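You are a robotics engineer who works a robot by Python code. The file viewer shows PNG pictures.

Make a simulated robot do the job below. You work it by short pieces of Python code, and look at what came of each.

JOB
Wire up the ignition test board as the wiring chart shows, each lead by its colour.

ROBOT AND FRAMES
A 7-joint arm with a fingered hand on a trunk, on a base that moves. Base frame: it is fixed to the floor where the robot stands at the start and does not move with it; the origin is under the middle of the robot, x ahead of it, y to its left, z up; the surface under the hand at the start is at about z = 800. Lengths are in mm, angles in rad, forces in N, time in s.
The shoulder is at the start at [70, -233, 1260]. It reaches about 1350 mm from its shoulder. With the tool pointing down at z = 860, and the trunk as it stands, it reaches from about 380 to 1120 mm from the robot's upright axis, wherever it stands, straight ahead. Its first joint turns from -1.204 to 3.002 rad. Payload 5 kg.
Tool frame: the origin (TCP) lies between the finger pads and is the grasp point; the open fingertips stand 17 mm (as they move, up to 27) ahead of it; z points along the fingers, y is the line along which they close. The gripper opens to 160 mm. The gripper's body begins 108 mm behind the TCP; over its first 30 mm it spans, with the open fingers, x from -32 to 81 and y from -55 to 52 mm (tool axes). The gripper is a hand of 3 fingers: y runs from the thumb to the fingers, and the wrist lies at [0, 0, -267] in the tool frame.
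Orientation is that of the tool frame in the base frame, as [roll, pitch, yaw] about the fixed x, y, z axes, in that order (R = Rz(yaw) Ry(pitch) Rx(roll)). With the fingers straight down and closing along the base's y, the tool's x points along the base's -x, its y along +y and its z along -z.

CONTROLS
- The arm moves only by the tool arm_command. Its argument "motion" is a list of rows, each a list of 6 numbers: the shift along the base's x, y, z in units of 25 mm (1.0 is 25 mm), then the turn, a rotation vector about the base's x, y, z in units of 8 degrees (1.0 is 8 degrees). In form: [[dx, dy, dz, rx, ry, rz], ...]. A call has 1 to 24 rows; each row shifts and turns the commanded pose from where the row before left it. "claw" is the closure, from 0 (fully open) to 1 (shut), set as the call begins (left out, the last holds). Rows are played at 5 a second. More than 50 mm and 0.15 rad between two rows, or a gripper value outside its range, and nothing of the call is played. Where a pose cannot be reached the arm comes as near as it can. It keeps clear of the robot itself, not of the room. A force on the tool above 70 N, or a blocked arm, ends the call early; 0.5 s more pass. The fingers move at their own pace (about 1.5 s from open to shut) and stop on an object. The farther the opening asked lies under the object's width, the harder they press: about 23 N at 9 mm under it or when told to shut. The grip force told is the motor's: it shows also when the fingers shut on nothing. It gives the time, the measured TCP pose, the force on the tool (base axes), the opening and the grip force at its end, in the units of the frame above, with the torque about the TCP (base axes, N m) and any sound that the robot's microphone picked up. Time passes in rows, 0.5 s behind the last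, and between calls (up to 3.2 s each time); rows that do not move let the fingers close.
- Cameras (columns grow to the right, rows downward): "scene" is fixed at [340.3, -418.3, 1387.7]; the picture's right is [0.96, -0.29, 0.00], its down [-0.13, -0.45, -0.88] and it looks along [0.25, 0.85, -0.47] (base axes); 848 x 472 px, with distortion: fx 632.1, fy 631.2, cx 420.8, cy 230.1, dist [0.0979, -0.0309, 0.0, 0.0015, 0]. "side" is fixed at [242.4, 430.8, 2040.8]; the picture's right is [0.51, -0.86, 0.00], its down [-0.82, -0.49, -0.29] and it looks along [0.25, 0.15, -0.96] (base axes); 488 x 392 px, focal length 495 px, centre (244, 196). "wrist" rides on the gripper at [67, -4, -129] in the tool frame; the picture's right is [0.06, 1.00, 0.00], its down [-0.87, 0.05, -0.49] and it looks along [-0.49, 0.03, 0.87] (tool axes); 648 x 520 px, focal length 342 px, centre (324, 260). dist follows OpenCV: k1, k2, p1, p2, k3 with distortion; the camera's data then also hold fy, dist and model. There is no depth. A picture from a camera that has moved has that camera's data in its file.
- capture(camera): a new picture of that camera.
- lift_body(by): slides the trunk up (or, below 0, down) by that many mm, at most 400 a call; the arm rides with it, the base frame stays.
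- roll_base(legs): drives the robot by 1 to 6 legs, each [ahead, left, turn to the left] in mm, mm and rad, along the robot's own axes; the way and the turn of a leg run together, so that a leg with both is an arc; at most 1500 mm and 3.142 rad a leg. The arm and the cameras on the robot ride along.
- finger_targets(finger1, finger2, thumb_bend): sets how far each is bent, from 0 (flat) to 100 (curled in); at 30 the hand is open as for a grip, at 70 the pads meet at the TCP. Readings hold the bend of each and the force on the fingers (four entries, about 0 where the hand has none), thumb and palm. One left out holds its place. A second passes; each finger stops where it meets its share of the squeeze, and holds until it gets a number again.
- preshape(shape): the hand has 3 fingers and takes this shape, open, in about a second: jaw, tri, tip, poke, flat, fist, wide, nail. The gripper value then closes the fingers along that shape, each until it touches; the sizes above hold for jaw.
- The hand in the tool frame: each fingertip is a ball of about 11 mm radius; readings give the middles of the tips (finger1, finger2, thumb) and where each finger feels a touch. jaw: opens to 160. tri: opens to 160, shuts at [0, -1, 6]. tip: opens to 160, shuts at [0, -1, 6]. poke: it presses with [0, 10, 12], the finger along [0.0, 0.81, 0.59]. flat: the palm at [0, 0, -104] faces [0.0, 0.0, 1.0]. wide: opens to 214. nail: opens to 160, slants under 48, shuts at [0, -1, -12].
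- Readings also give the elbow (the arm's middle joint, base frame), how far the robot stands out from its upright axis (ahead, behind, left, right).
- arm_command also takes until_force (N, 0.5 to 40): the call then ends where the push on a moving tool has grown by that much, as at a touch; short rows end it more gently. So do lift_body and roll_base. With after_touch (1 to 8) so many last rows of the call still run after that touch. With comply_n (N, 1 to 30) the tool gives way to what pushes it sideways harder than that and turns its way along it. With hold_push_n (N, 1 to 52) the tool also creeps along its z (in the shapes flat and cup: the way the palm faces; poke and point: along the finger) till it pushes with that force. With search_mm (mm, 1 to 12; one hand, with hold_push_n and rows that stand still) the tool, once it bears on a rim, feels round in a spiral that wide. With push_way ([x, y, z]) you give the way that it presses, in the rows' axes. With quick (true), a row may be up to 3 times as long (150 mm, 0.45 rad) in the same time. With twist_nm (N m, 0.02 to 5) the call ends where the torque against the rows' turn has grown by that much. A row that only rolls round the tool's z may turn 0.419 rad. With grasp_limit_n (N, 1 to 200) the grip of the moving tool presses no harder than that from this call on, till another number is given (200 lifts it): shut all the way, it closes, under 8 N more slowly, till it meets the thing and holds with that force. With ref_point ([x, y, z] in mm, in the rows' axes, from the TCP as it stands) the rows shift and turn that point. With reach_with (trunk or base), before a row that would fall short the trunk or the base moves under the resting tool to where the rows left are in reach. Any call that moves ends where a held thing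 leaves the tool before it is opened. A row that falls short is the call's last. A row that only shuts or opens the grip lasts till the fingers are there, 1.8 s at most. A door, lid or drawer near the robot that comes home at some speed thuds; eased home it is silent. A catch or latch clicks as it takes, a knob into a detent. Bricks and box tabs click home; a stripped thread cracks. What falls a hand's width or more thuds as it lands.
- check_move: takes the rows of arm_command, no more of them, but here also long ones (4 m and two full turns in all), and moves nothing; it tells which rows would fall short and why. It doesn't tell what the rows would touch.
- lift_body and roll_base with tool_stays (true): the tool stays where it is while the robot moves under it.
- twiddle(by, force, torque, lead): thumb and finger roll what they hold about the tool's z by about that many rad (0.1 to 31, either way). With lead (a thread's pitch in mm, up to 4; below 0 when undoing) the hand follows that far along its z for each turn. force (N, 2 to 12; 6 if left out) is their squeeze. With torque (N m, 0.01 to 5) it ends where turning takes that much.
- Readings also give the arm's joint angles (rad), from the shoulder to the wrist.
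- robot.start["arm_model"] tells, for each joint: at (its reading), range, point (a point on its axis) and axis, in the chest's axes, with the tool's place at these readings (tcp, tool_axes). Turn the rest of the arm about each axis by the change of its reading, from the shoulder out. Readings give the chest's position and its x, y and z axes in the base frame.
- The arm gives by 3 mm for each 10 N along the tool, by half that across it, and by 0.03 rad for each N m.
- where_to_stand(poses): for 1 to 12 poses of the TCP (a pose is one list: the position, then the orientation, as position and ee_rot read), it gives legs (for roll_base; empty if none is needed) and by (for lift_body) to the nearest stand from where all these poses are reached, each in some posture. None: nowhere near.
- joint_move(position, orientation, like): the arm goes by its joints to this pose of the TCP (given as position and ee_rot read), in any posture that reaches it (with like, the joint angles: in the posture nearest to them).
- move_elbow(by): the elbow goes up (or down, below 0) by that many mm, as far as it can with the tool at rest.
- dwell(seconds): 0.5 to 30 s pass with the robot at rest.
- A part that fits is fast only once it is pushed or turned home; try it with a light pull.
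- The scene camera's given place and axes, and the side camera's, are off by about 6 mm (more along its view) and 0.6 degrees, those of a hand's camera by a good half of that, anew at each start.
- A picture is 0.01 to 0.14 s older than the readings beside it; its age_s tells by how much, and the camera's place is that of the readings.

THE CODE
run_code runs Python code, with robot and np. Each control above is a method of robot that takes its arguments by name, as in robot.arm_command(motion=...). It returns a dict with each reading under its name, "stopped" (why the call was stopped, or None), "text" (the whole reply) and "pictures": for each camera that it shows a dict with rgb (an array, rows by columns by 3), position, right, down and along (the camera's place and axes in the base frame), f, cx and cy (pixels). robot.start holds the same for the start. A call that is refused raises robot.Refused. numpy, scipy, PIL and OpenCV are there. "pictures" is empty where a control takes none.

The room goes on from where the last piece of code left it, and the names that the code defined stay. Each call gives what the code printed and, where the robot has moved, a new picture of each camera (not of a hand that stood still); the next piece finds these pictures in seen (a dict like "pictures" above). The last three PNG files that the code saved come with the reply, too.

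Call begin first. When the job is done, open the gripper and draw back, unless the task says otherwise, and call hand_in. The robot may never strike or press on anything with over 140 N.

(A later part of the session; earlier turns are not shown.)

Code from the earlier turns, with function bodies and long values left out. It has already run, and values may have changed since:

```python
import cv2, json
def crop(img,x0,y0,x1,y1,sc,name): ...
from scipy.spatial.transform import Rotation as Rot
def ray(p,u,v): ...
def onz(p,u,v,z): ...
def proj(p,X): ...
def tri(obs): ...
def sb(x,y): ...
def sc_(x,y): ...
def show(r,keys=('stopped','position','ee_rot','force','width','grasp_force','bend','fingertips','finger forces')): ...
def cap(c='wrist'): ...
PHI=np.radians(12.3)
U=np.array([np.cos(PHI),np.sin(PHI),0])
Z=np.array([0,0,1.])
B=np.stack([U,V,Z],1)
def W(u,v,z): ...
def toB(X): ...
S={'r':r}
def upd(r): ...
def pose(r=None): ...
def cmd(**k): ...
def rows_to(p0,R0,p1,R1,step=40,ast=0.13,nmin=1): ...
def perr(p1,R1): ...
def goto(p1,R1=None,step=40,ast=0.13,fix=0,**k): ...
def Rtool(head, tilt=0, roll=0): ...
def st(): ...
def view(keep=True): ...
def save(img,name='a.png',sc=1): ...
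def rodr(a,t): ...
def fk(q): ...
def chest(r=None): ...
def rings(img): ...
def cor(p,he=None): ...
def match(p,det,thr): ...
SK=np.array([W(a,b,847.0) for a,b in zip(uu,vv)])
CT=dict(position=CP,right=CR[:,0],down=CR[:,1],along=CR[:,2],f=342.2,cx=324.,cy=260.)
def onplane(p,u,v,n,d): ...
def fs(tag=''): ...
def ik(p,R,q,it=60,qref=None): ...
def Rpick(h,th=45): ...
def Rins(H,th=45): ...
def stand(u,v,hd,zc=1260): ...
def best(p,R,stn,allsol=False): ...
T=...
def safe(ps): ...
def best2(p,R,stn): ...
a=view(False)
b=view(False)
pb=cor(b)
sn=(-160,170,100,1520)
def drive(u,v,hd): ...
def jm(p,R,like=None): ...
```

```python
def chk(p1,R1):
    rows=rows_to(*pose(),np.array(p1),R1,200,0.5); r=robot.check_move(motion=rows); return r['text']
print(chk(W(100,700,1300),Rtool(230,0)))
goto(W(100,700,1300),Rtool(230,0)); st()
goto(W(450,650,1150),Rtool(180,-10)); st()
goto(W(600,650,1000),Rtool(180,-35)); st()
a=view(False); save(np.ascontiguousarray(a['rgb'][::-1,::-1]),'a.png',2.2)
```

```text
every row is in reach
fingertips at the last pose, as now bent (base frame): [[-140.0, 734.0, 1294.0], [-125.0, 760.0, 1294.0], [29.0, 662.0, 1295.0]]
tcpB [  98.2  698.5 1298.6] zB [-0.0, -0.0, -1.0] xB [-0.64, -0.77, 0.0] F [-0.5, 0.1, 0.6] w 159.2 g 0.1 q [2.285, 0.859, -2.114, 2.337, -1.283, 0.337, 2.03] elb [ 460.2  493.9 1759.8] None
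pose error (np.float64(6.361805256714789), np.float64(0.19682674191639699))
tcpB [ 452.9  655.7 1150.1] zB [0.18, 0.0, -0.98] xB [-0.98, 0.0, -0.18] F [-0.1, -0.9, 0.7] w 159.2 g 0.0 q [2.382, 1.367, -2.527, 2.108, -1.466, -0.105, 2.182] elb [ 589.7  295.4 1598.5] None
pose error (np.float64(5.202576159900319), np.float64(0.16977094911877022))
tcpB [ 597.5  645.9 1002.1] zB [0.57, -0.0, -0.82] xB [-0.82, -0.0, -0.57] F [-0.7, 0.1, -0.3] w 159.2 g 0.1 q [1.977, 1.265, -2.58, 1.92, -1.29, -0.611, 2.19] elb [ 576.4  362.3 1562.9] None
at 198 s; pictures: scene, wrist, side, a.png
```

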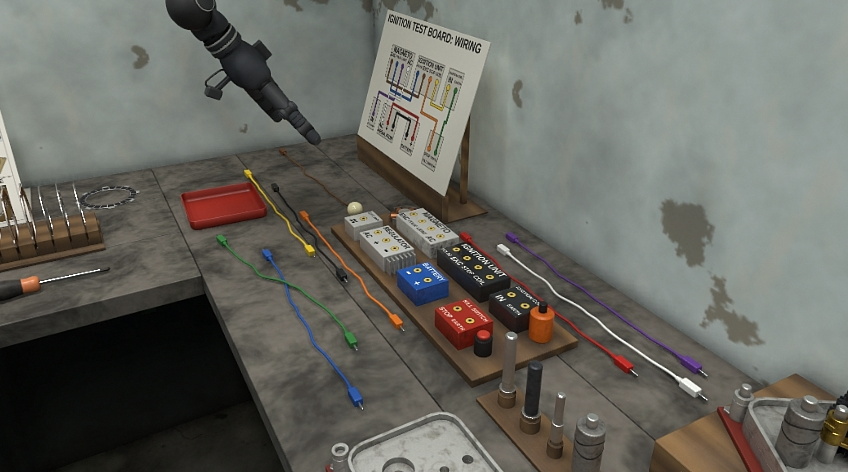

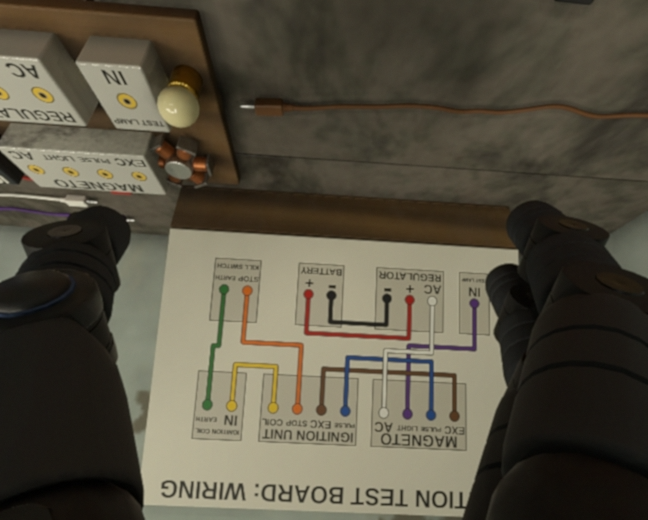

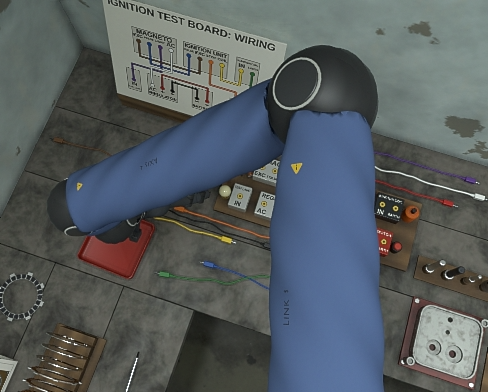

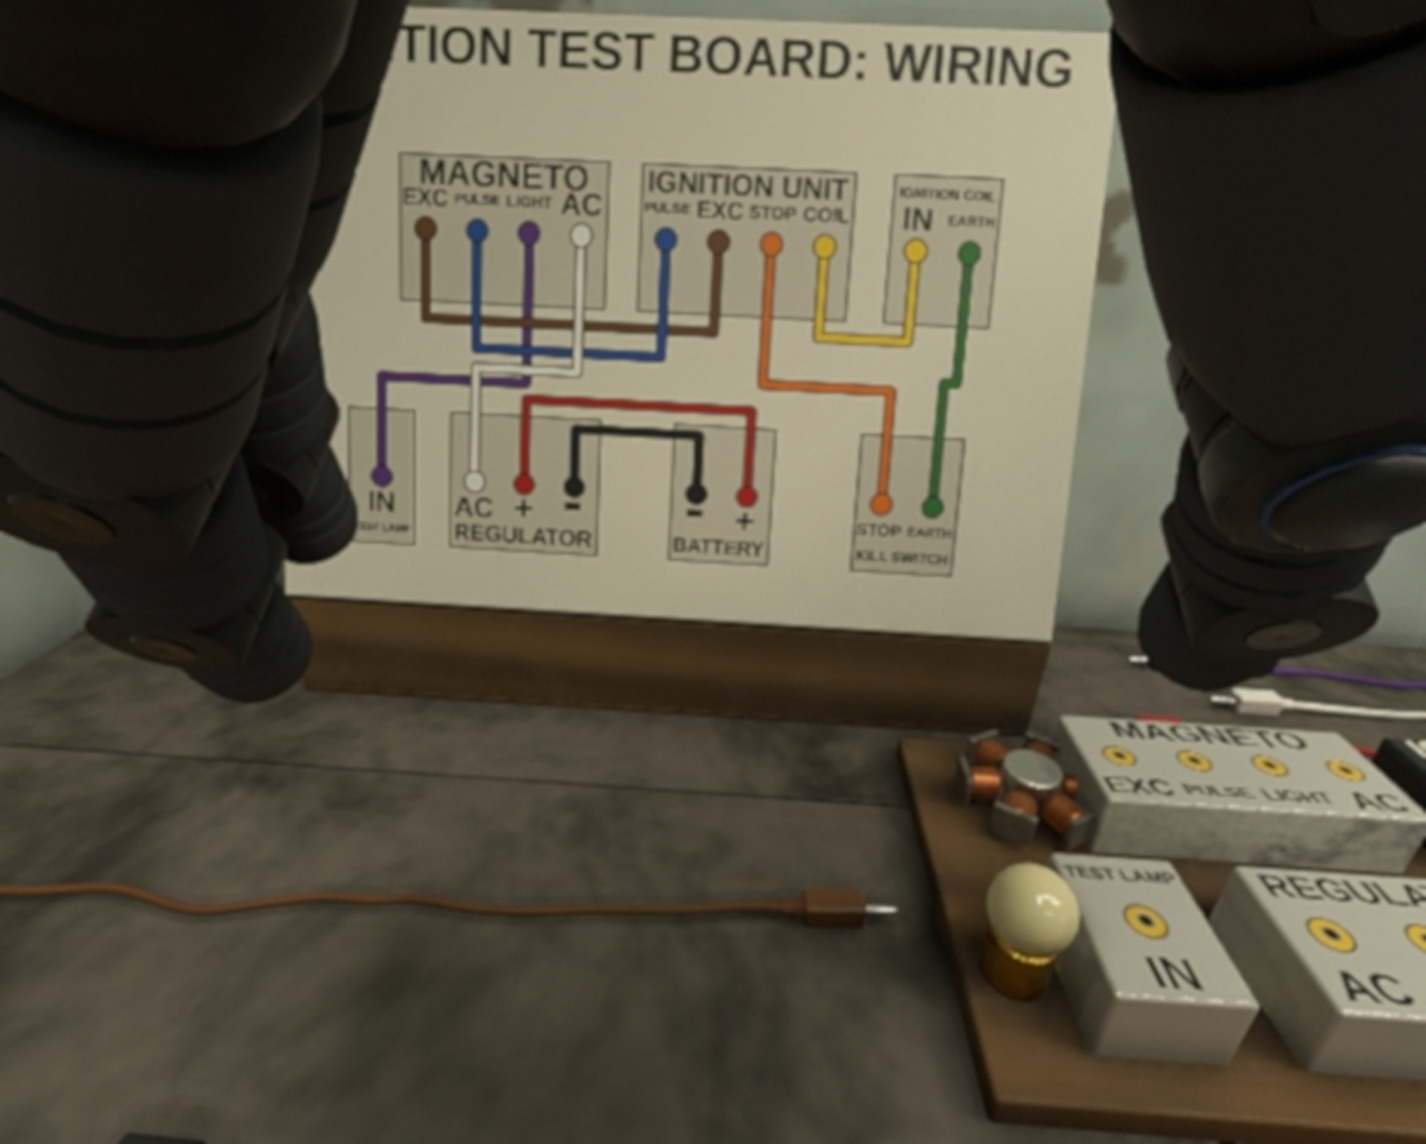

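```python
goto(W(560,400,1050),Rtool(180,0)); st()
r=jm(W(600,280,1000),Rtool(180,10),[0.1,1.9,-1.4,1.95,-0.2,0.23,1.6]); st()
def sockerr(p,thr=12):
    q=cor(p);ob=match(q,rings(p['rgb']),thr)
    if not ob: return None
    e=np.array([onz(q,u,v,847)-SK[i] for i,u,v in ob]);return toB(np.median(e,0)),toB(e).std(0),len(ob)
for (u,v,z,h,t) in [(690,280,950,180,20),(690,380,950,180,20),(690,300,950,110,20),(690,300,950,250,20)]:
    goto(W(u,v,z),Rtool(h,t)); st(); p=view(); print(sockerr(p))
```

```text
tcpB [ 560.4  403.3 1050.9] zB [0.0, 0.0, -1.0] xB [-1.0, 0.0, -0.0] F [0.0, 0.5, -0.2] w 159.2 g 0.1 q [1.621, 1.986, -1.848, 2.096, -1.381, -0.138, 1.6] elb [ 551.1  -11.8 1499.9] None
tcpB [600.  280.4 998.9] zB [-0.17, 0.0, -0.98] xB [-0.98, 0.0, 0.17] F [0.5, 0.2, 0.2] w 159.2 g 0.0 q [0.112, 2.08, -1.377, 1.981, -0.279, 0.284, 1.569] elb [ 542.8  161.4 1760.7] None
tcpB [689.9 282.8 948.2] zB [-0.34, -0.0, -0.94] xB [-0.94, 0.0, 0.34] F [0.6, -0.5, 0.1] w 159.2 g 0.1 q [0.07, 1.904, -1.34, 1.6, -0.337, 0.648, 1.471] elb [ 578.9  174.  1669.5] None
(array([-1. ,  1.3,  0. ]), array([0.1, 0.1, 0. ]), 14)
tcpB [692.1 377.  951.6] zB [-0.34, -0.0, -0.94] xB [-0.94, 0.0, 0.34] F [-0.2, 0.6, -1.2] w 159.2 g 0.0 q [0.04, 1.848, -1.103, 1.55, -0.552, 0.639, 1.463] elb [ 586.2  190.1 1644.4] None
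(array([-0.1,  0.8,  0. ]), array([0.3, 0.2, 0. ]), 13)
tcpB [688.  300.4 951.3] zB [-0.12, 0.32, -0.94] xB [-0.32, 0.88, 0.34] F [0.3, 0.5, -0.2] w 159.2 g 0.1 q [0.473, 1.988, -1.752, 1.773, 0.002, 0.342, 2.67] elb [ 554.7   82.6 1687.1] None
(array([0.5, 0.8, 0. ]), array([0.6, 0.3, 0. ]), 17)
tcpB [689.8 298.8 950.2] zB [-0.12, -0.33, -0.94] xB [-0.31, -0.89, 0.35] F [0.5, 0.2, 0.2] w 159.2 g 0.0 q [-0.447, 1.969, -0.822, 1.695, -0.595, 0.38, 0.379] elb [ 573.4  286.3 1681.5] None
(array([0.4, 1. , 0. ]), array([0.3, 0.3, 0. ]), 14)
at 217 s; pictures: scene, wrist, side
```

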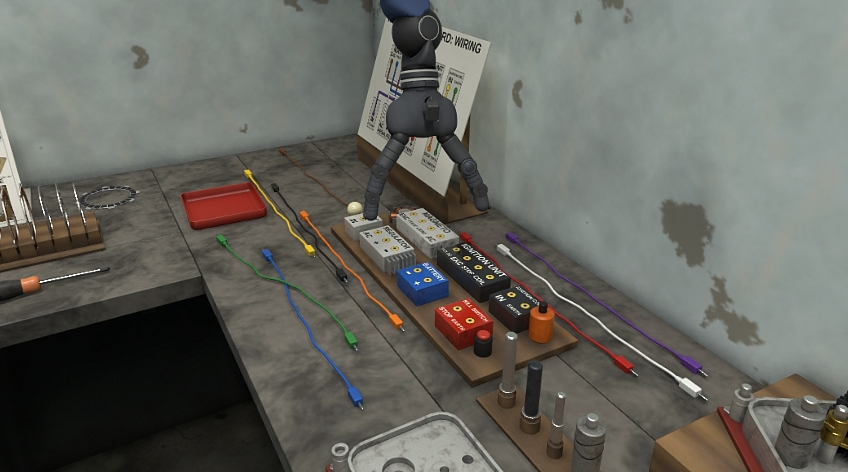

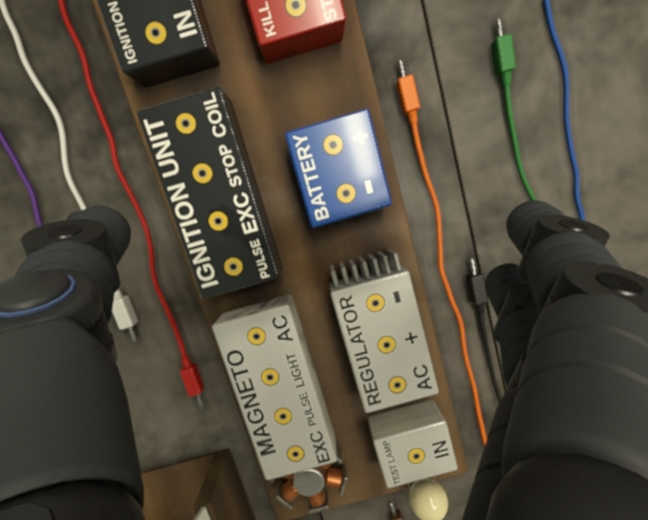

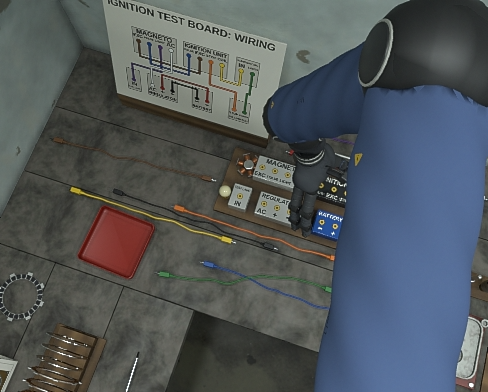

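```python
goto(W(540,212,930),Rtool(180,25))
goto(W(520,212,840),Rtool(180,25)); st(); g1=view()
goto(W(516,212,840),Rtool(180,-40)); st(); g2=view()
def zoom(p,X,half=50,sc=8,marks=None):
    q=cor(p) if 'pose' in p or p['rgb'].shape[0]==520 else p
    c0=proj(q,X)[0].round().astype(int); im=cv2.copyMakeBorder(p['rgb'],600,600,600,600,0)
    im=im[c0[1]+600-half:c0[1]+600+half,c0[0]+600-half:c0[0]+600+half]
    im=cv2.resize(im,None,fx=sc,fy=sc,interpolation=cv2.INTER_CUBIC); o=c0-half
    if marks is not None:
        for m in proj(q,np.array(marks)):
            cv2.circle(im,tuple(((m-o+.5)*sc-.5).round().astype(int).tolist()),2,(255,0,255),-1)
    return im,o
i1,o1=zoom(g1,W(516,212,806),80,6);i2,o2=zoom(g2,W(516,212,806),80,6);print(o1,o2)
save(np.hstack([i1,i2]))
```

```text
tcpB [520.5 211.  839. ] zB [-0.42, 0.0, -0.91] xB [-0.91, 0.0, 0.42] F [-0.4, -0.8, 0.1] w 159.2 g 0.1 q [0.007, 1.789, -1.491, 1.798, -0.106, 0.424, 1.517] elb [ 593.   182.6 1604.6] None
tcpB [516.4 212.8 841.5] zB [0.64, -0.01, -0.77] xB [-0.77, -0.0, -0.64] F [-0.8, 0.2, 0.2] w 159.2 g 0.1 q [-0.026, 1.599, -1.517, 2.199, 0.061, -1.304, 1.438] elb [ 598.1  179.  1499.1] None
[239 157] [243  96]
at 223 s; pictures: scene, wrist, side, a.png
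```

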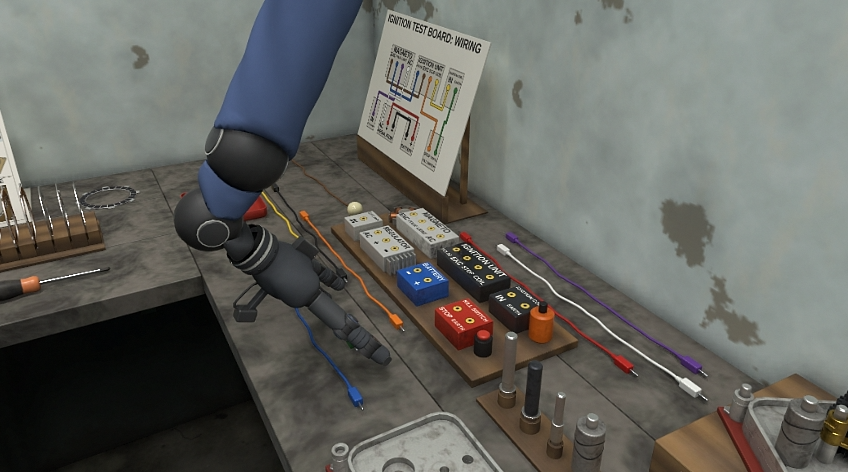

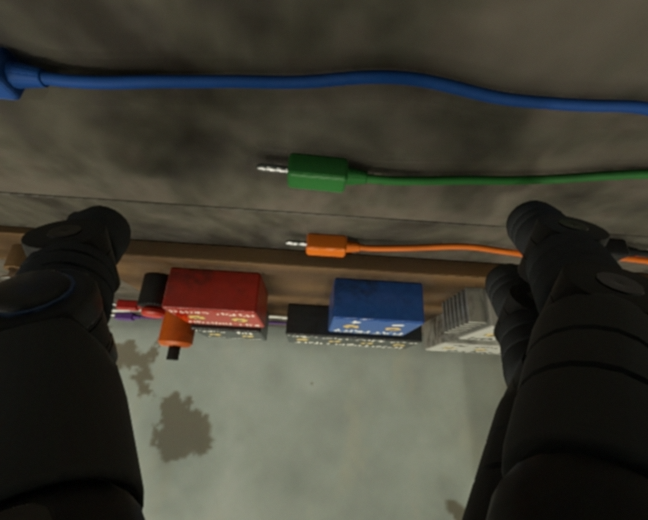

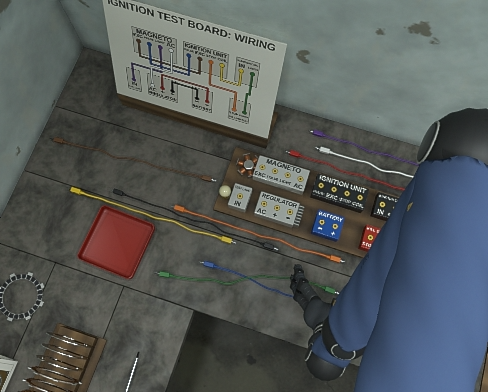

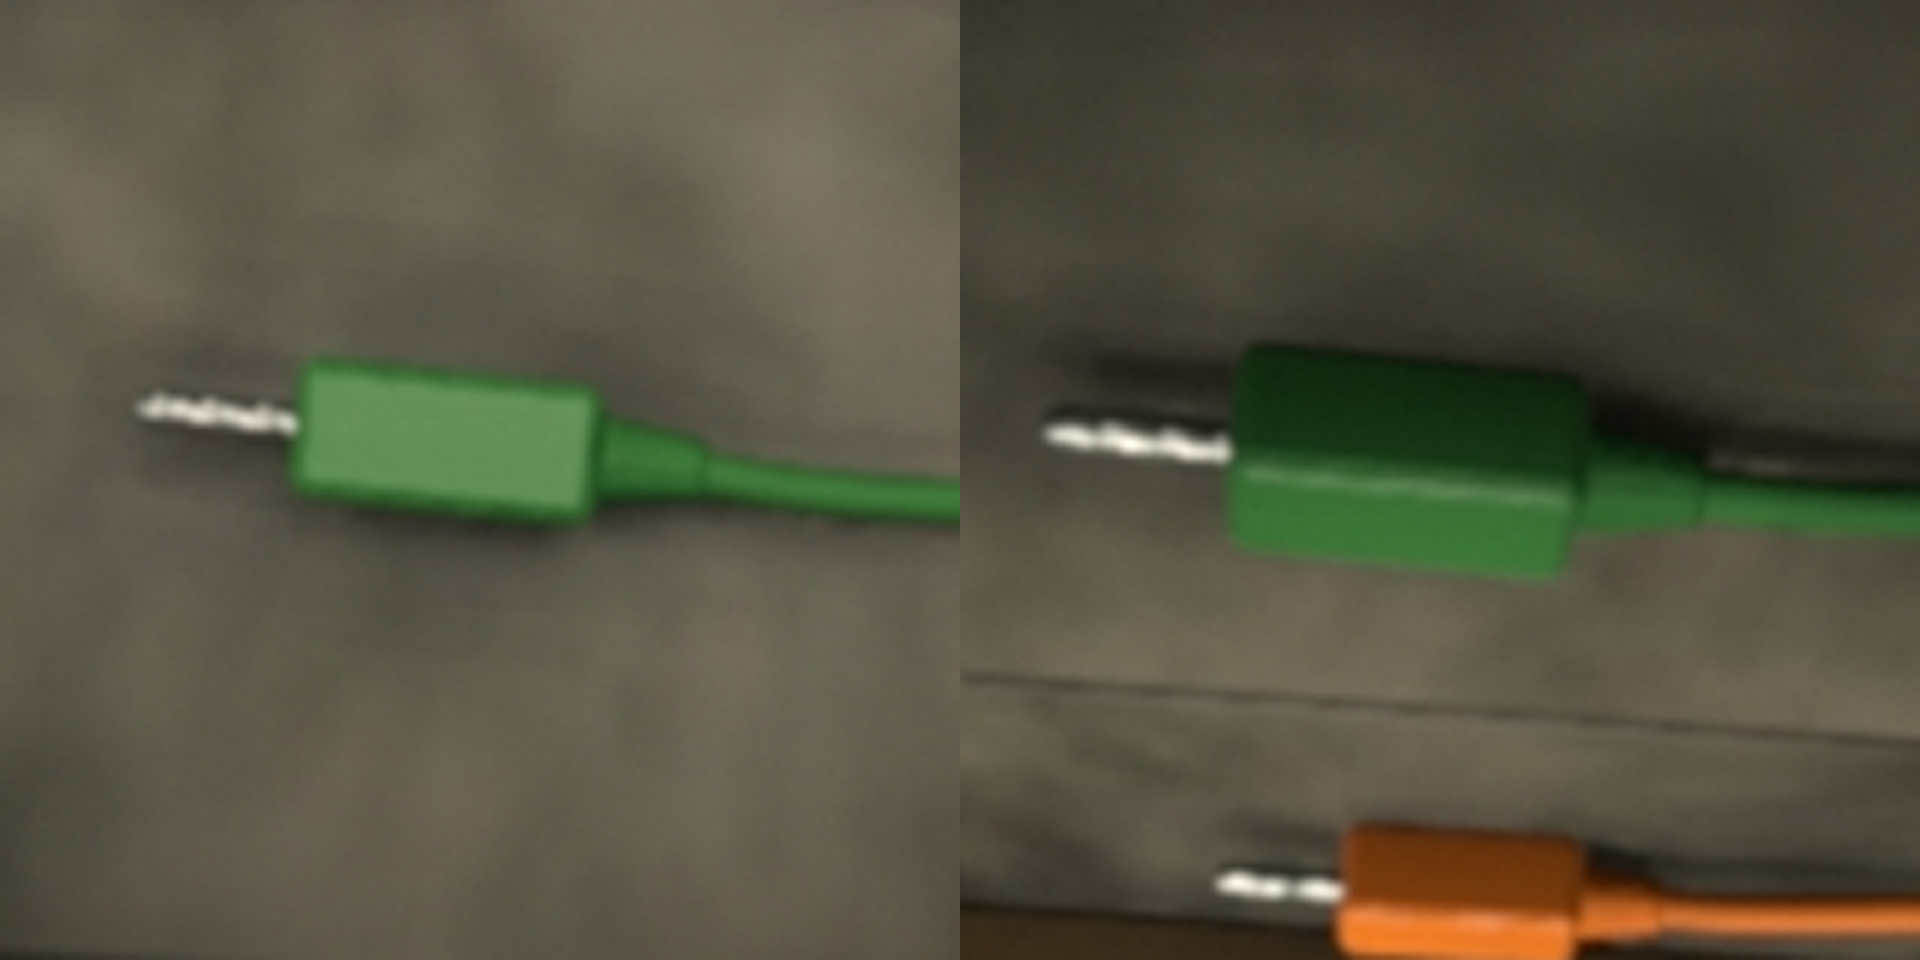

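```python
def zp(p,o,sc,x,y): return (cor(p),o[0]+(x+.5)/sc-.5,o[1]+(y+.5)/sc-.5)
for nm,a1,a2 in [('tip',(137,404),(1044-960,431)),('relief',(707,468),(1703-960,495)),('nearTopFront',(303,357),(1230-960,466)),('farTopFront',(292,494),(1230-960,550)),('nearTopBack',(601,389),(1580-960,498)),('farTopBack',(592,524),(1570-960,582))]:
    X,e=tri([zp(g1,o1,6,*a1),zp(g2,o2,6,*a2)]);print(nm,toB(X),e)
print('bottom',toB(onplane(*zp(g2,o2,6,1243-960,342),U,toB(tri([zp(g1,o1,6,303,357),zp(g2,o2,6,1230-960,466)])[0])[0])))
```

```text
tip [510.9 182.6 807.7] [0.2, 0.2]
relief [513.5 231.2 807.4] [0.0, 0.0]
nearTopFront [506.4 196.8 812.7] [0.1, 0.1]
farTopFront [517.7 196.2 812.3] [0.0, 0.0]
nearTopBack [507.6 221.4 812.5] [0.1, 0.1]
farTopBack [518.8 221.6 812.4] [0.3, 0.3]
bottom [506.4 196.9 802.2]
at 223 s; pictures: none, as the robot has not moved
```

```python
goto(W(516,212,920),Rtool(180,0))
def ft(**k): return upd(robot.finger_targets(**k))
def dw(t=0.5): return upd(robot.dwell(seconds=t))
ft(finger2=100); dw(1.5); fs('curl')
for b_ in [55,60,64,68]:
    ft(thumb_bend=b_); dw(); fs(b_)
ft(finger1=0); dw()
for b_ in [60,64,68]:
    ft(thumb_bend=b_); dw(); fs(b_)
ft(thumb_bend=40); dw(); ft(finger2=84); dw(); fs()
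for b_ in [60,64,68]:
    ft(thumb_bend=b_); dw(); fs(b_)
ft(finger2=100); dw(); fs()
for b_ in [50,60,64,68,70]:
    ft(finger1=b_); dw(); fs(b_)
```

```text
curl [30.0, 84.0, 32.0] [[15.1, 91.1, 5.7], [-15.2, -20.2, -13.9], [-0.5, -92.2, 4.7]] [0.1, 0.0, 0.0, 0.0, 0.0, 0.1] 168.5 0.0
55 [30.0, 96.0, 39.0] [[15.1, 91.1, 5.7], [-15.0, -25.7, -42.7], [0.0, -47.3, 6.6]] [0.1, 0.0, 0.0, 0.0, 0.1, 0.0] 124.1 0.1
60 [30.0, 100.0, 41.0] [[15.1, 91.1, 5.7], [-14.5, -24.8, -52.5], [-0.7, -25.3, -3.2]] [0.1, 0.0, 0.1, 0.0, 0.1, 0.0] 101.5 0.0
64 [30.0, 100.0, 65.0] [[15.1, 91.1, 5.7], [-14.5, -24.8, -52.5], [-0.6, -11.6, -7.5]] [0.1, 0.0, 0.0, 0.0, 0.0, 0.0] 89.6 0.1
68 [30.0, 100.0, 69.0] [[15.1, 91.1, 5.7], [-14.5, -24.8, -52.5], [-0.5, -4.7, -7.4]] [0.0, 0.0, 0.0, 0.0, 0.1, 0.0] 83.1 0.0
60 [1.0, 100.0, 62.0] [[15.1, 125.6, -15.8], [-14.5, -24.8, -52.5], [-1.0, -18.4, -9.5]] [0.0, 0.1, 0.0, 0.1, 0.0, 0.0] 130.2 0.0
64 [1.0, 100.0, 65.0] [[15.1, 125.6, -15.8], [-14.5, -24.8, -52.5], [0.2, -12.6, -9.6]] [0.0, 0.0, 0.0, 0.0, 0.1, 0.0] 123.9 0.1
68 [1.0, 100.0, 69.0] [[15.1, 125.6, -15.8], [-14.5, -24.8, -52.5], [0.1, -3.9, -10.1]] [0.0, 0.0, 0.1, 0.0, 0.1, 0.0] 116.3 0.0
 [1.0, 85.0, 43.0] [[15.1, 125.6, -15.8], [-15.1, -16.7, -20.7], [-0.3, -71.0, 4.8]] [0.0, 0.0, 0.0, 0.0, 0.0, 0.0] 183.9 0.2
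60 [1.0, 84.0, 61.0] [[15.1, 125.6, -15.8], [-14.6, -15.1, -18.4], [0.2, -26.4, 1.8]] [0.0, 0.0, 0.1, 0.1, 0.0, 0.0] 138.2 0.0
64 [1.0, 84.0, 64.0] [[15.1, 125.6, -15.8], [-14.8, -14.2, -17.6], [-0.9, -19.0, -1.2]] [0.0, 0.0, 0.1, 0.0, 0.0, 0.0] 131.0 0.0
68 [1.0, 83.0, 67.0] [[15.1, 125.6, -15.8], [-15.1, -11.9, -16.9], [-0.1, -13.4, -0.7]] [0.0, 0.0, 0.0, 0.0, 0.0, 0.1] 126.1 0.0
 [1.0, 89.0, 69.0] [[15.1, 125.6, -15.8], [-14.3, -21.0, -29.9], [-0.6, -9.6, -5.7]] [0.0, 0.1, 0.0, 0.0, 0.1, 0.0] 120.9 0.0
50 [38.0, 100.0, 69.0] [[15.3, 72.7, 9.8], [-15.0, -25.1, -51.5], [0.2, -5.5, -7.1]] [0.0, 0.0, 0.0, 0.0, 0.0, 0.1] 67.2 0.1
60 [60.0, 100.0, 69.0] [[15.1, 30.3, 6.7], [-14.4, -25.2, -52.9], [0.1, -6.6, -4.0]] [0.1, 0.0, 0.0, 0.0, 0.0, 0.0] 26.8 0.0
64 [64.0, 100.0, 69.0] [[15.1, 22.8, 7.0], [-14.4, -25.2, -52.9], [0.1, -6.6, -4.0]] [0.0, 0.1, 0.1, 0.0, 0.0, 0.1] 19.7 0.0
68 [68.0, 100.0, 69.0] [[15.1, 15.3, 7.0], [-14.4, -25.2, -52.9], [0.1, -6.6, -4.0]] [0.0, 0.1, 0.0, 0.1, 0.1, 0.0] 13.5 0.1
70 [70.0, 100.0, 69.0] [[15.0, 10.5, 7.6], [-14.4, -25.2, -52.9], [0.1, -6.6, -4.0]] [0.0, 0.0, 0.0, 0.0, 0.0, 0.0] 10.7 0.0
at 258 s; pictures: scene, wrist, side
```

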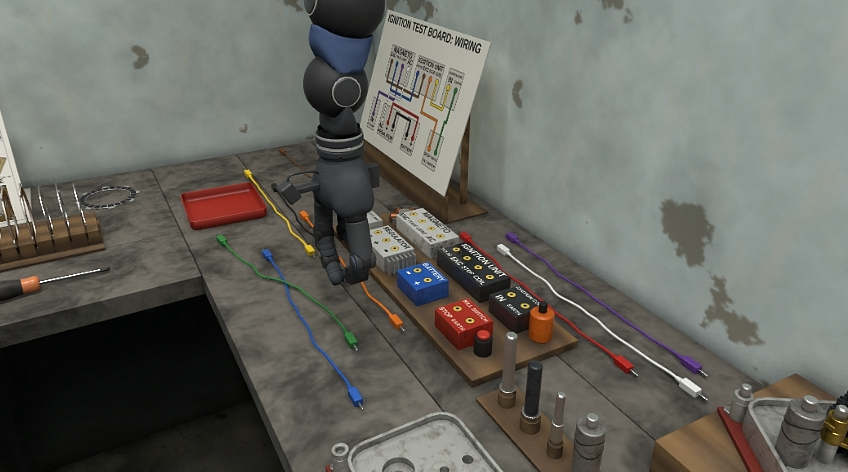

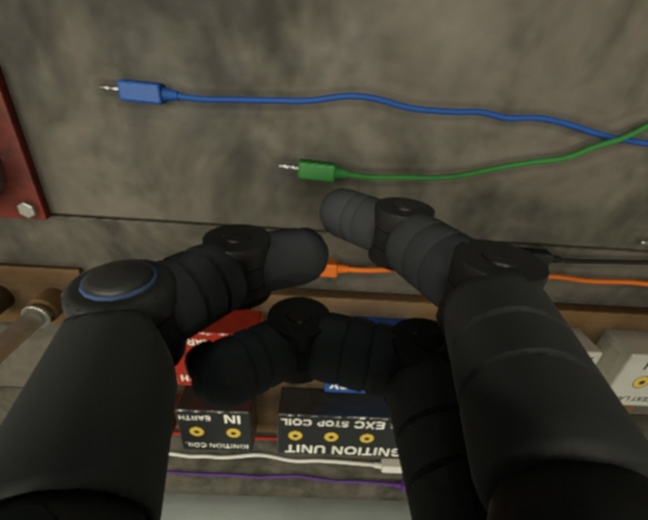

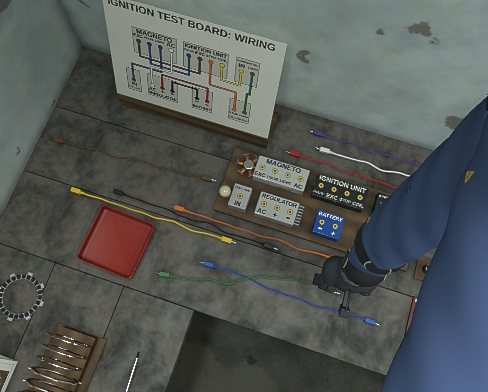

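```python
def ortho(p,u0,u1,v0,v1,z=806,res=2.0,grid=50,mask=None):
    q=cor(p) if p['rgb'].shape[0]==520 else p
    us=u1-(np.arange(int((u1-u0)*res))+.5)/res; vs=v1-(np.arange(int((v1-v0)*res))+.5)/res
    UU,VV=np.meshgrid(us,vs,indexing='ij'); X=np.stack([UU.ravel(),VV.ravel(),np.full(UU.size,z)],1)@B.T
    px=proj(q,X).astype(np.float32).reshape(*UU.shape,2)
    px[((X-q['position'])@q['along']<1).reshape(UU.shape)]=-99
    im=cv2.remap(p['rgb'],px[...,0],px[...,1],cv2.INTER_CUBIC)
    if grid:
        for u in range(int(np.ceil(u0/grid))*grid,int(u1)+1,grid):
            y=int((u1-u)*res); cv2.putText(im,str(u),(0,y+4),0,0.45,(0,255,255),1)
            for v in range(int(np.ceil(v0/grid))*grid,int(v1)+1,grid):
                cv2.drawMarker(im,(int((v1-v)*res),y),(0,255,255),cv2.MARKER_CROSS,5,1)
        for v in range(int(np.ceil(v0/grid))*grid,int(v1)+1,grid): cv2.putText(im,str(v),(int((v1-v)*res)-14,12),0,0.45,(0,255,255),1)
    return im
for nm,px,x in [('tdip',(232,238),12),('tpip',(107,280),15)]: print(nm,onplane(CT,*px,[1,0,0],x))
upd(robot.preshape(shape='wide'))
goto(W(720,150,1080),Rtool(180,15)); st(); a=view()
goto(W(620,450,1080),Rtool(180,15)); st(); b=view()
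goto(W(600,720,1080),Rtool(180,15)); st(); c=view()
save(ortho(a,420,1000,-150,450),'a.png');save(ortho(b,360,950,150,750),'b.png');save(ortho(c,360,900,450,1080),'c.png')
```

```text
tdip [ 12.  -31.2 -16.5]
tpip [ 15.  -55.2 -51.5]
tcpB [ 722.1  149.8 1079.8] zB [-0.26, 0.0, -0.96] xB [-0.96, 0.01, 0.26] F [0.0, -0.2, 0.2] w 213.7 g 0.0 q [0.0, 2.149, -1.599, 1.703, 0.003, 0.705, 1.489] elb [ 524.8  180.  1793.3] None
tcpB [ 617.7  449.6 1081.2] zB [-0.26, -0.0, -0.97] xB [-0.97, -0.0, 0.26] F [-0.9, 0.3, -0.4] w 213.7 g 0.1 q [-0.18, 2.159, -0.918, 1.864, -0.33, 0.559, 1.766] elb [ 526.   256.4 1797.9] None
tcpB [ 598.2  723.2 1078.6] zB [-0.26, 0.0, -0.97] xB [-0.97, 0.0, 0.26] F [0.2, 0.3, -0.7] w 213.7 g 0.0 q [-0.712, 2.155, -0.175, 1.552, -0.49, 0.684, 1.96] elb [ 525.1  411.9 1729.8] None
at 266 s; pictures: scene, wrist, side, a.png, b.png, c.png
```

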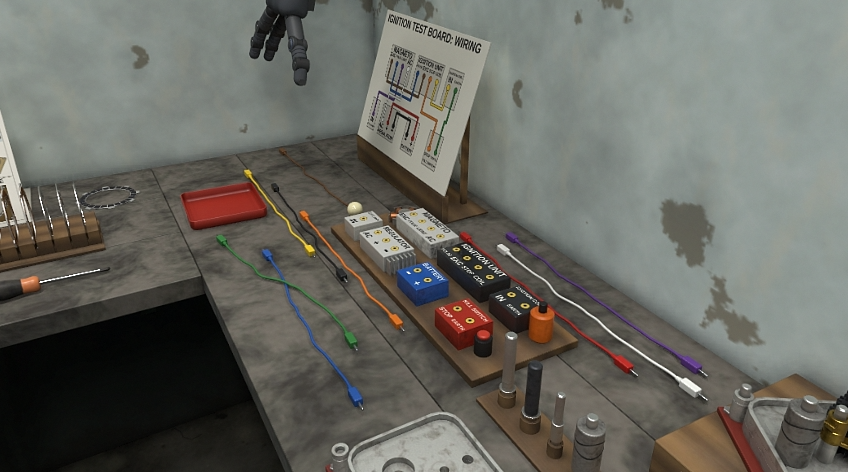

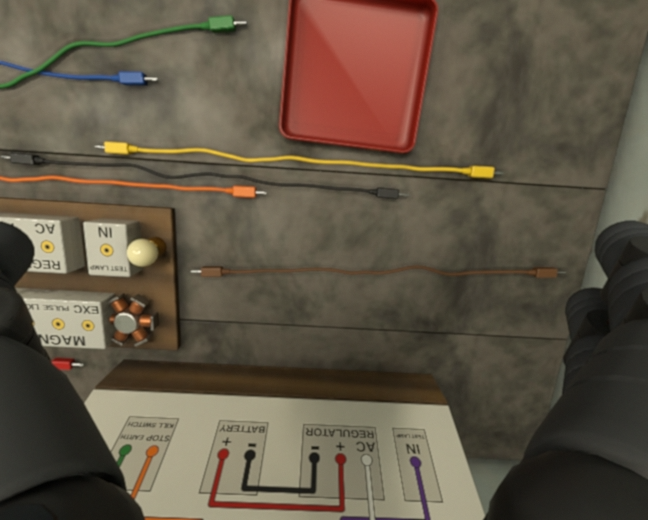

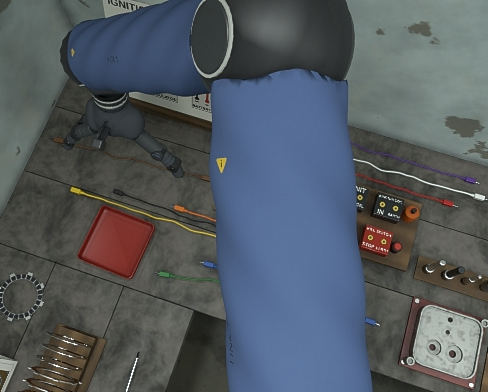

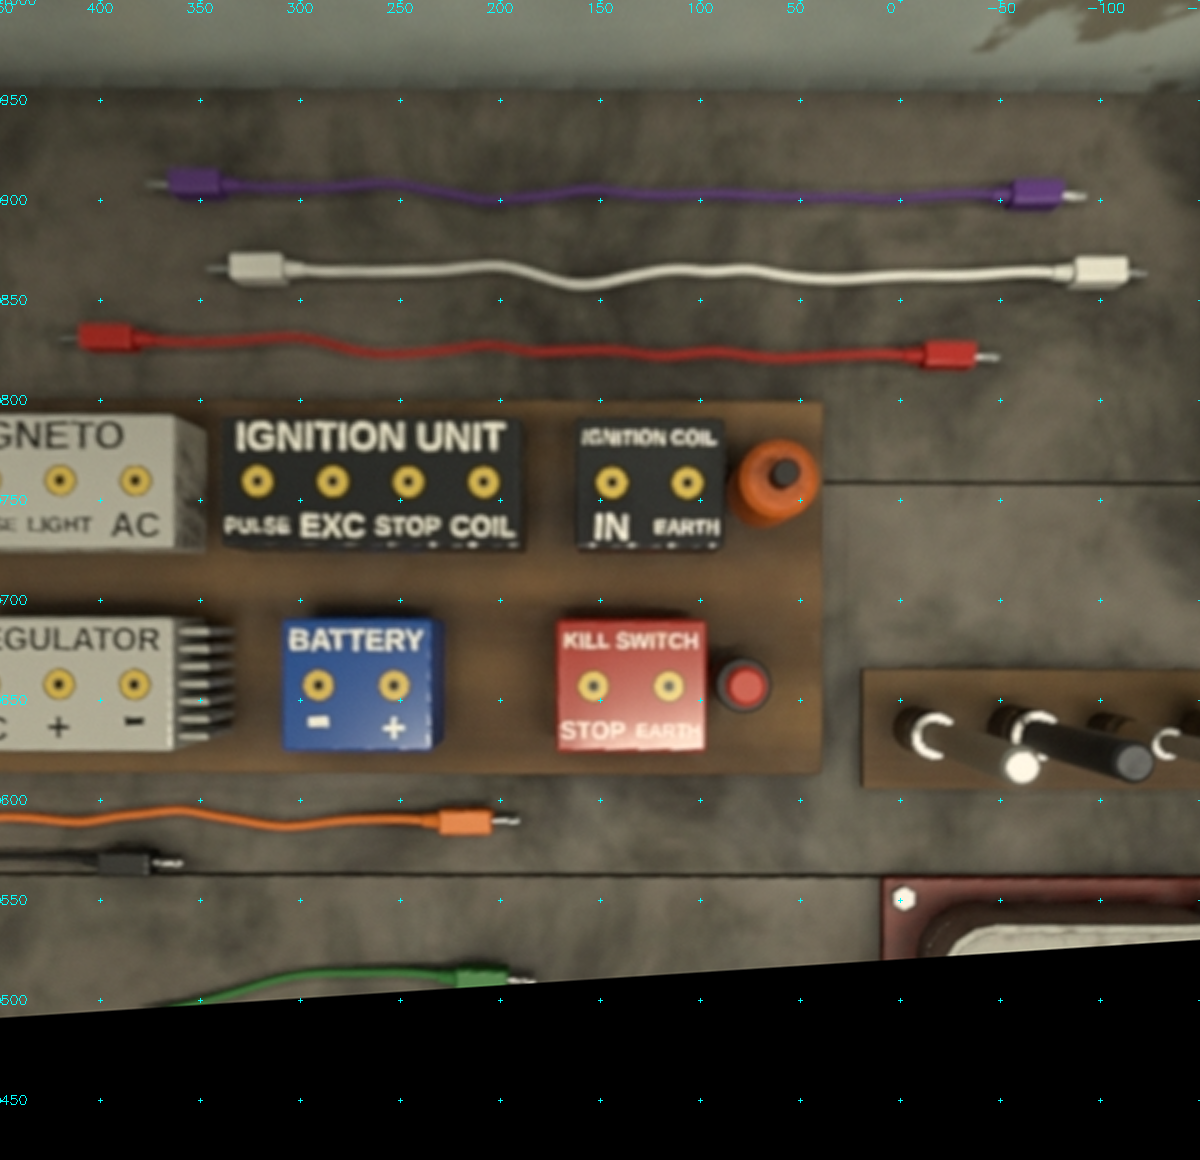

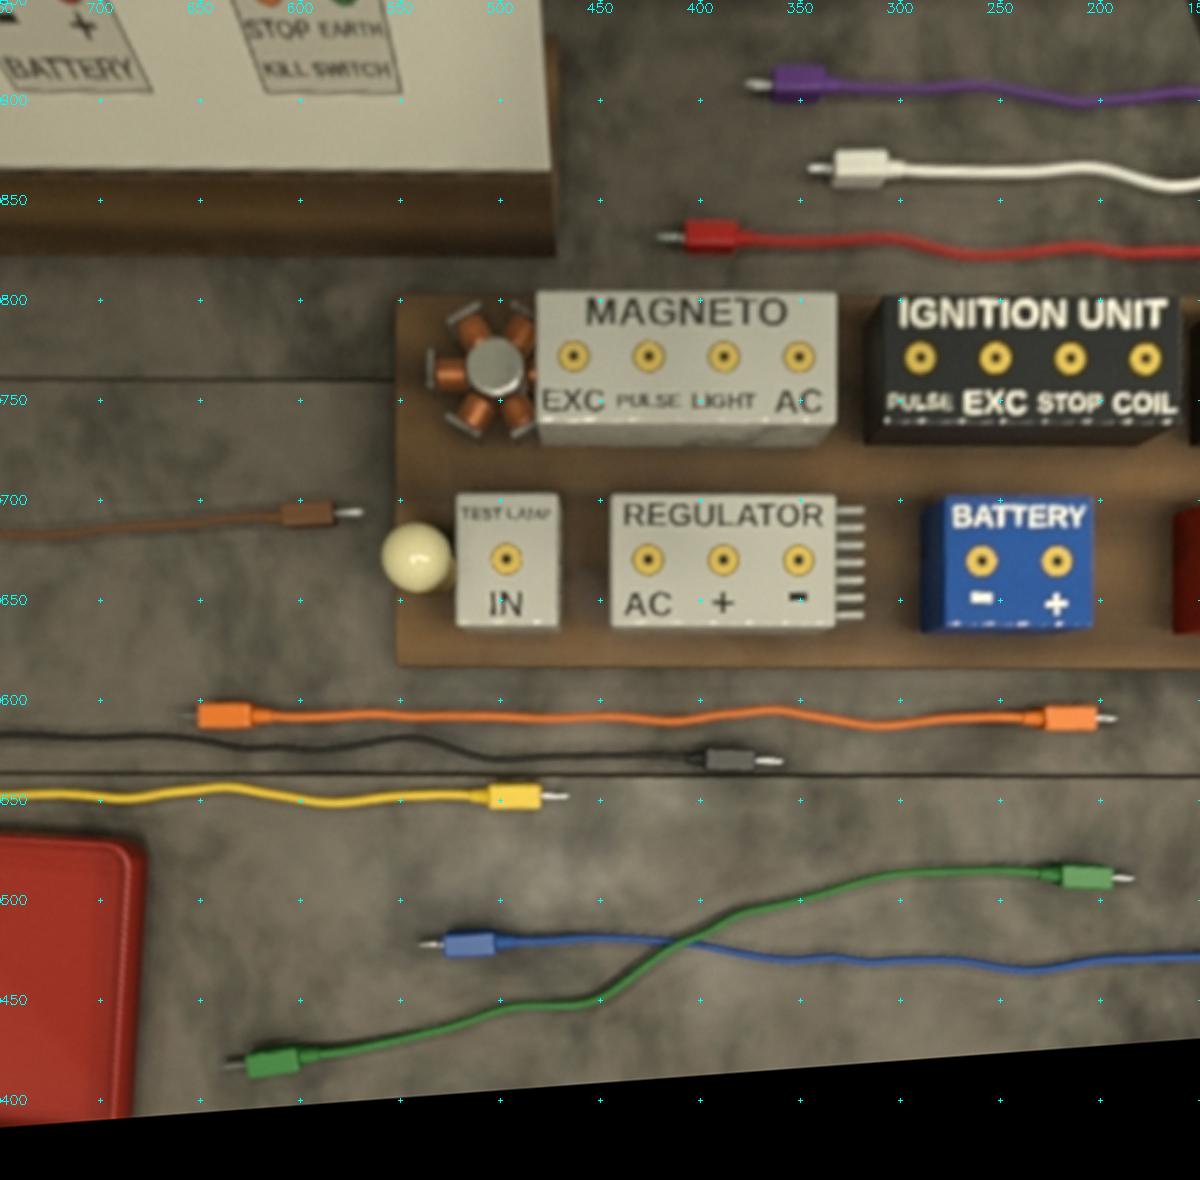

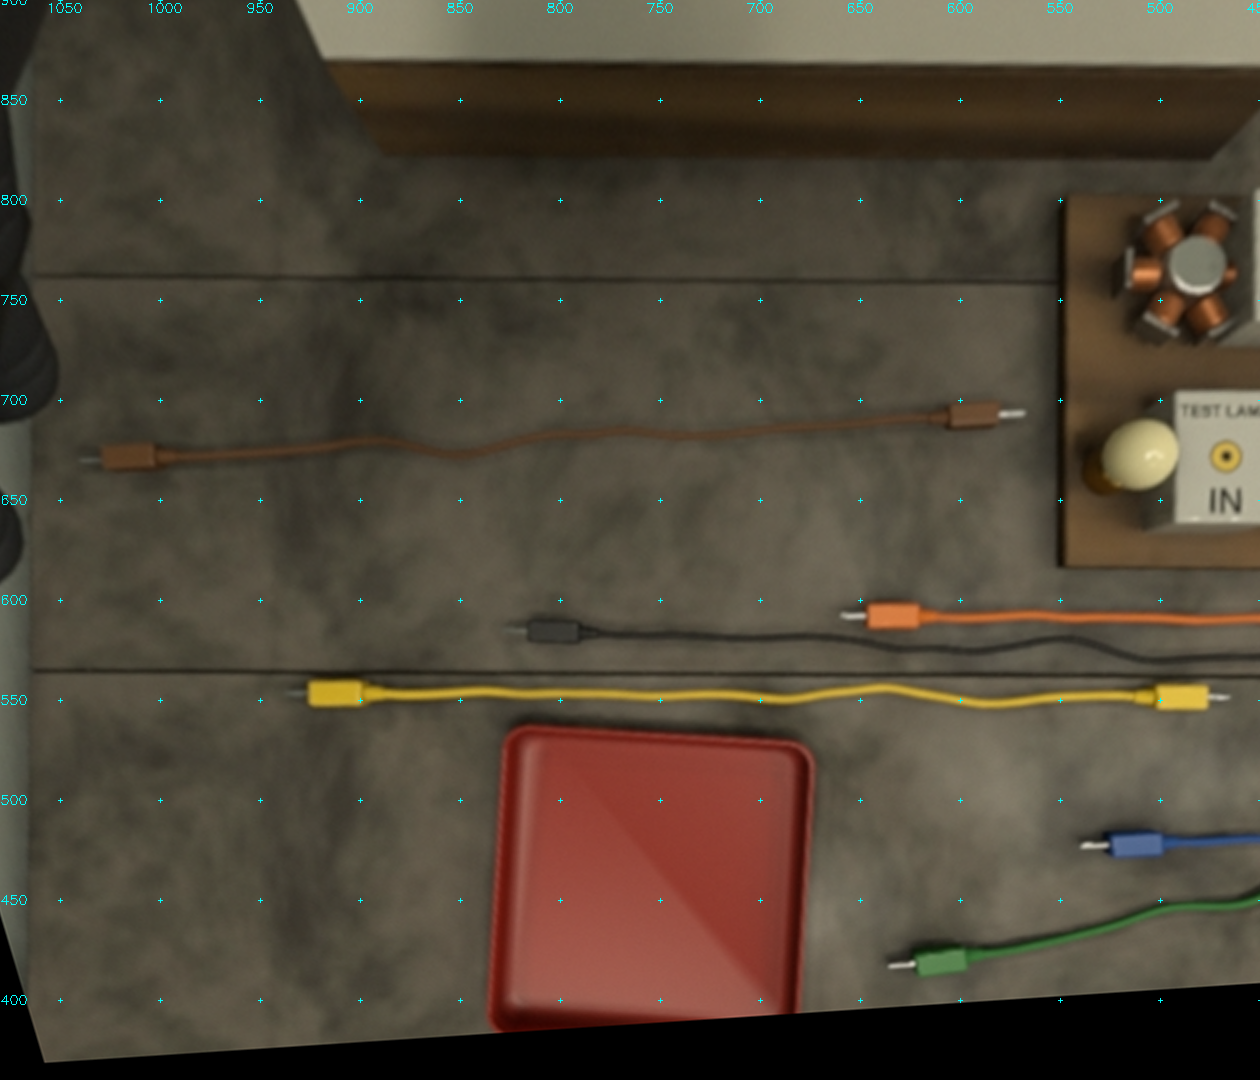

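```python
ZT=801.5
def hd(h): return W(np.cos(np.radians(h)),np.sin(np.radians(h)),0)
G={}
def setgrip(f2=0,f1=61,claw=0.94):
    if S['r']['shape']!='tip': upd(robot.preshape(shape='tip'))
    cmd(motion=[[0]*6]*9,claw=claw)
    ft(finger1=f1,finger2=f2); dw(1.5); fs('grip')
    T_=np.array(S['r']['fingertips'][2]); T_[0]=0
    G['T']=T_
    F_=np.array([15,T_[1]+np.sqrt(33**2-15**2),6.5]); n=(F_-T_)/np.linalg.norm(F_-T_)
    z=np.array([0,0,1.])-n*n[2]; z/=np.linalg.norm(z)
    G['Rp']=np.stack([np.cross(n,z),n,z],1)   # pinch frame in tool axes
    G['c']=(F_+T_)/2
def pinchpose(Xc,Rp):
    R=Rp@G['Rp'].T; return Xc-R@G['c'],R
def pinchnow():
    p,R=pose(); return p+R@G['c'],R@G['Rp']
def shift(d,n=None,**k):
    d=np.array(d,float); n=n or max(1,int(np.ceil(np.linalg.norm(d)/30)))
    return cmd(motion=[list(map(float,np.r_[d/25/n,0,0,0]))]*n,**k)
def tips():
    p,R=pose(); return toB(p+np.array(S['r']['fingertips'])@R.T)
goto(W(540,260,1000),Rtool(130,-10)); setgrip()
TH=50
pc=W(512.6,209,ZT+11); h=266.9
Xg=pc-hd(h)*3.5; Rp=Rtool(h+180,-TH)
goto(*pinchpose(Xg+Z*80-Rp[:,1]*3,Rp)); st()
goto(*pinchpose(Xg+Z*8-Rp[:,1]*3,Rp),fix=2); st(); print(tips())
p=view(False); save(p['rgb'],'a.png',2)
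```

```text
pose error (np.float64(4.4537213648852), np.float64(0.3725034993057453))
grip [61.0, 7.0, 67.0] [[15.2, 28.4, 5.8], [-15.3, 120.0, -10.0], [-1.0, -17.2, 5.0]] [0.1, 0.0, 0.1, 0.1, 0.0, 0.1] 32.6 0.1
pose error (np.float64(74.8553005781437), np.float64(53.518600039135634))
tcpB [533.5 240.  966.9] zB [0.17, -0.35, -0.92] xB [-0.31, 0.87, -0.39] F [0.2, 0.1, -1.1] w 32.6 g 0.0 q [1.386, 1.937, -1.969, 2.208, -1.471, -0.386, 3.046] elb [ 558.     7.5 1507.9] None
pose error (np.float64(138.82420916157741), np.float64(53.41251471224707))
tcpB [535.8 238.6 963.6] zB [0.17, -0.36, -0.92] xB [-0.31, 0.87, -0.39] F [-0.2, 0.7, 0.4] w 32.6 g 0.1 q [1.381, 1.937, -1.974, 2.201, -1.461, -0.389, 3.035] elb [ 563.    10.2 1514.1] None
[[558.9 258.2 951.9]
 [655.1 275.4 989. ]
 [520.9 230.  958.7]]
at 285 s; pictures: scene, wrist, side, a.png
```

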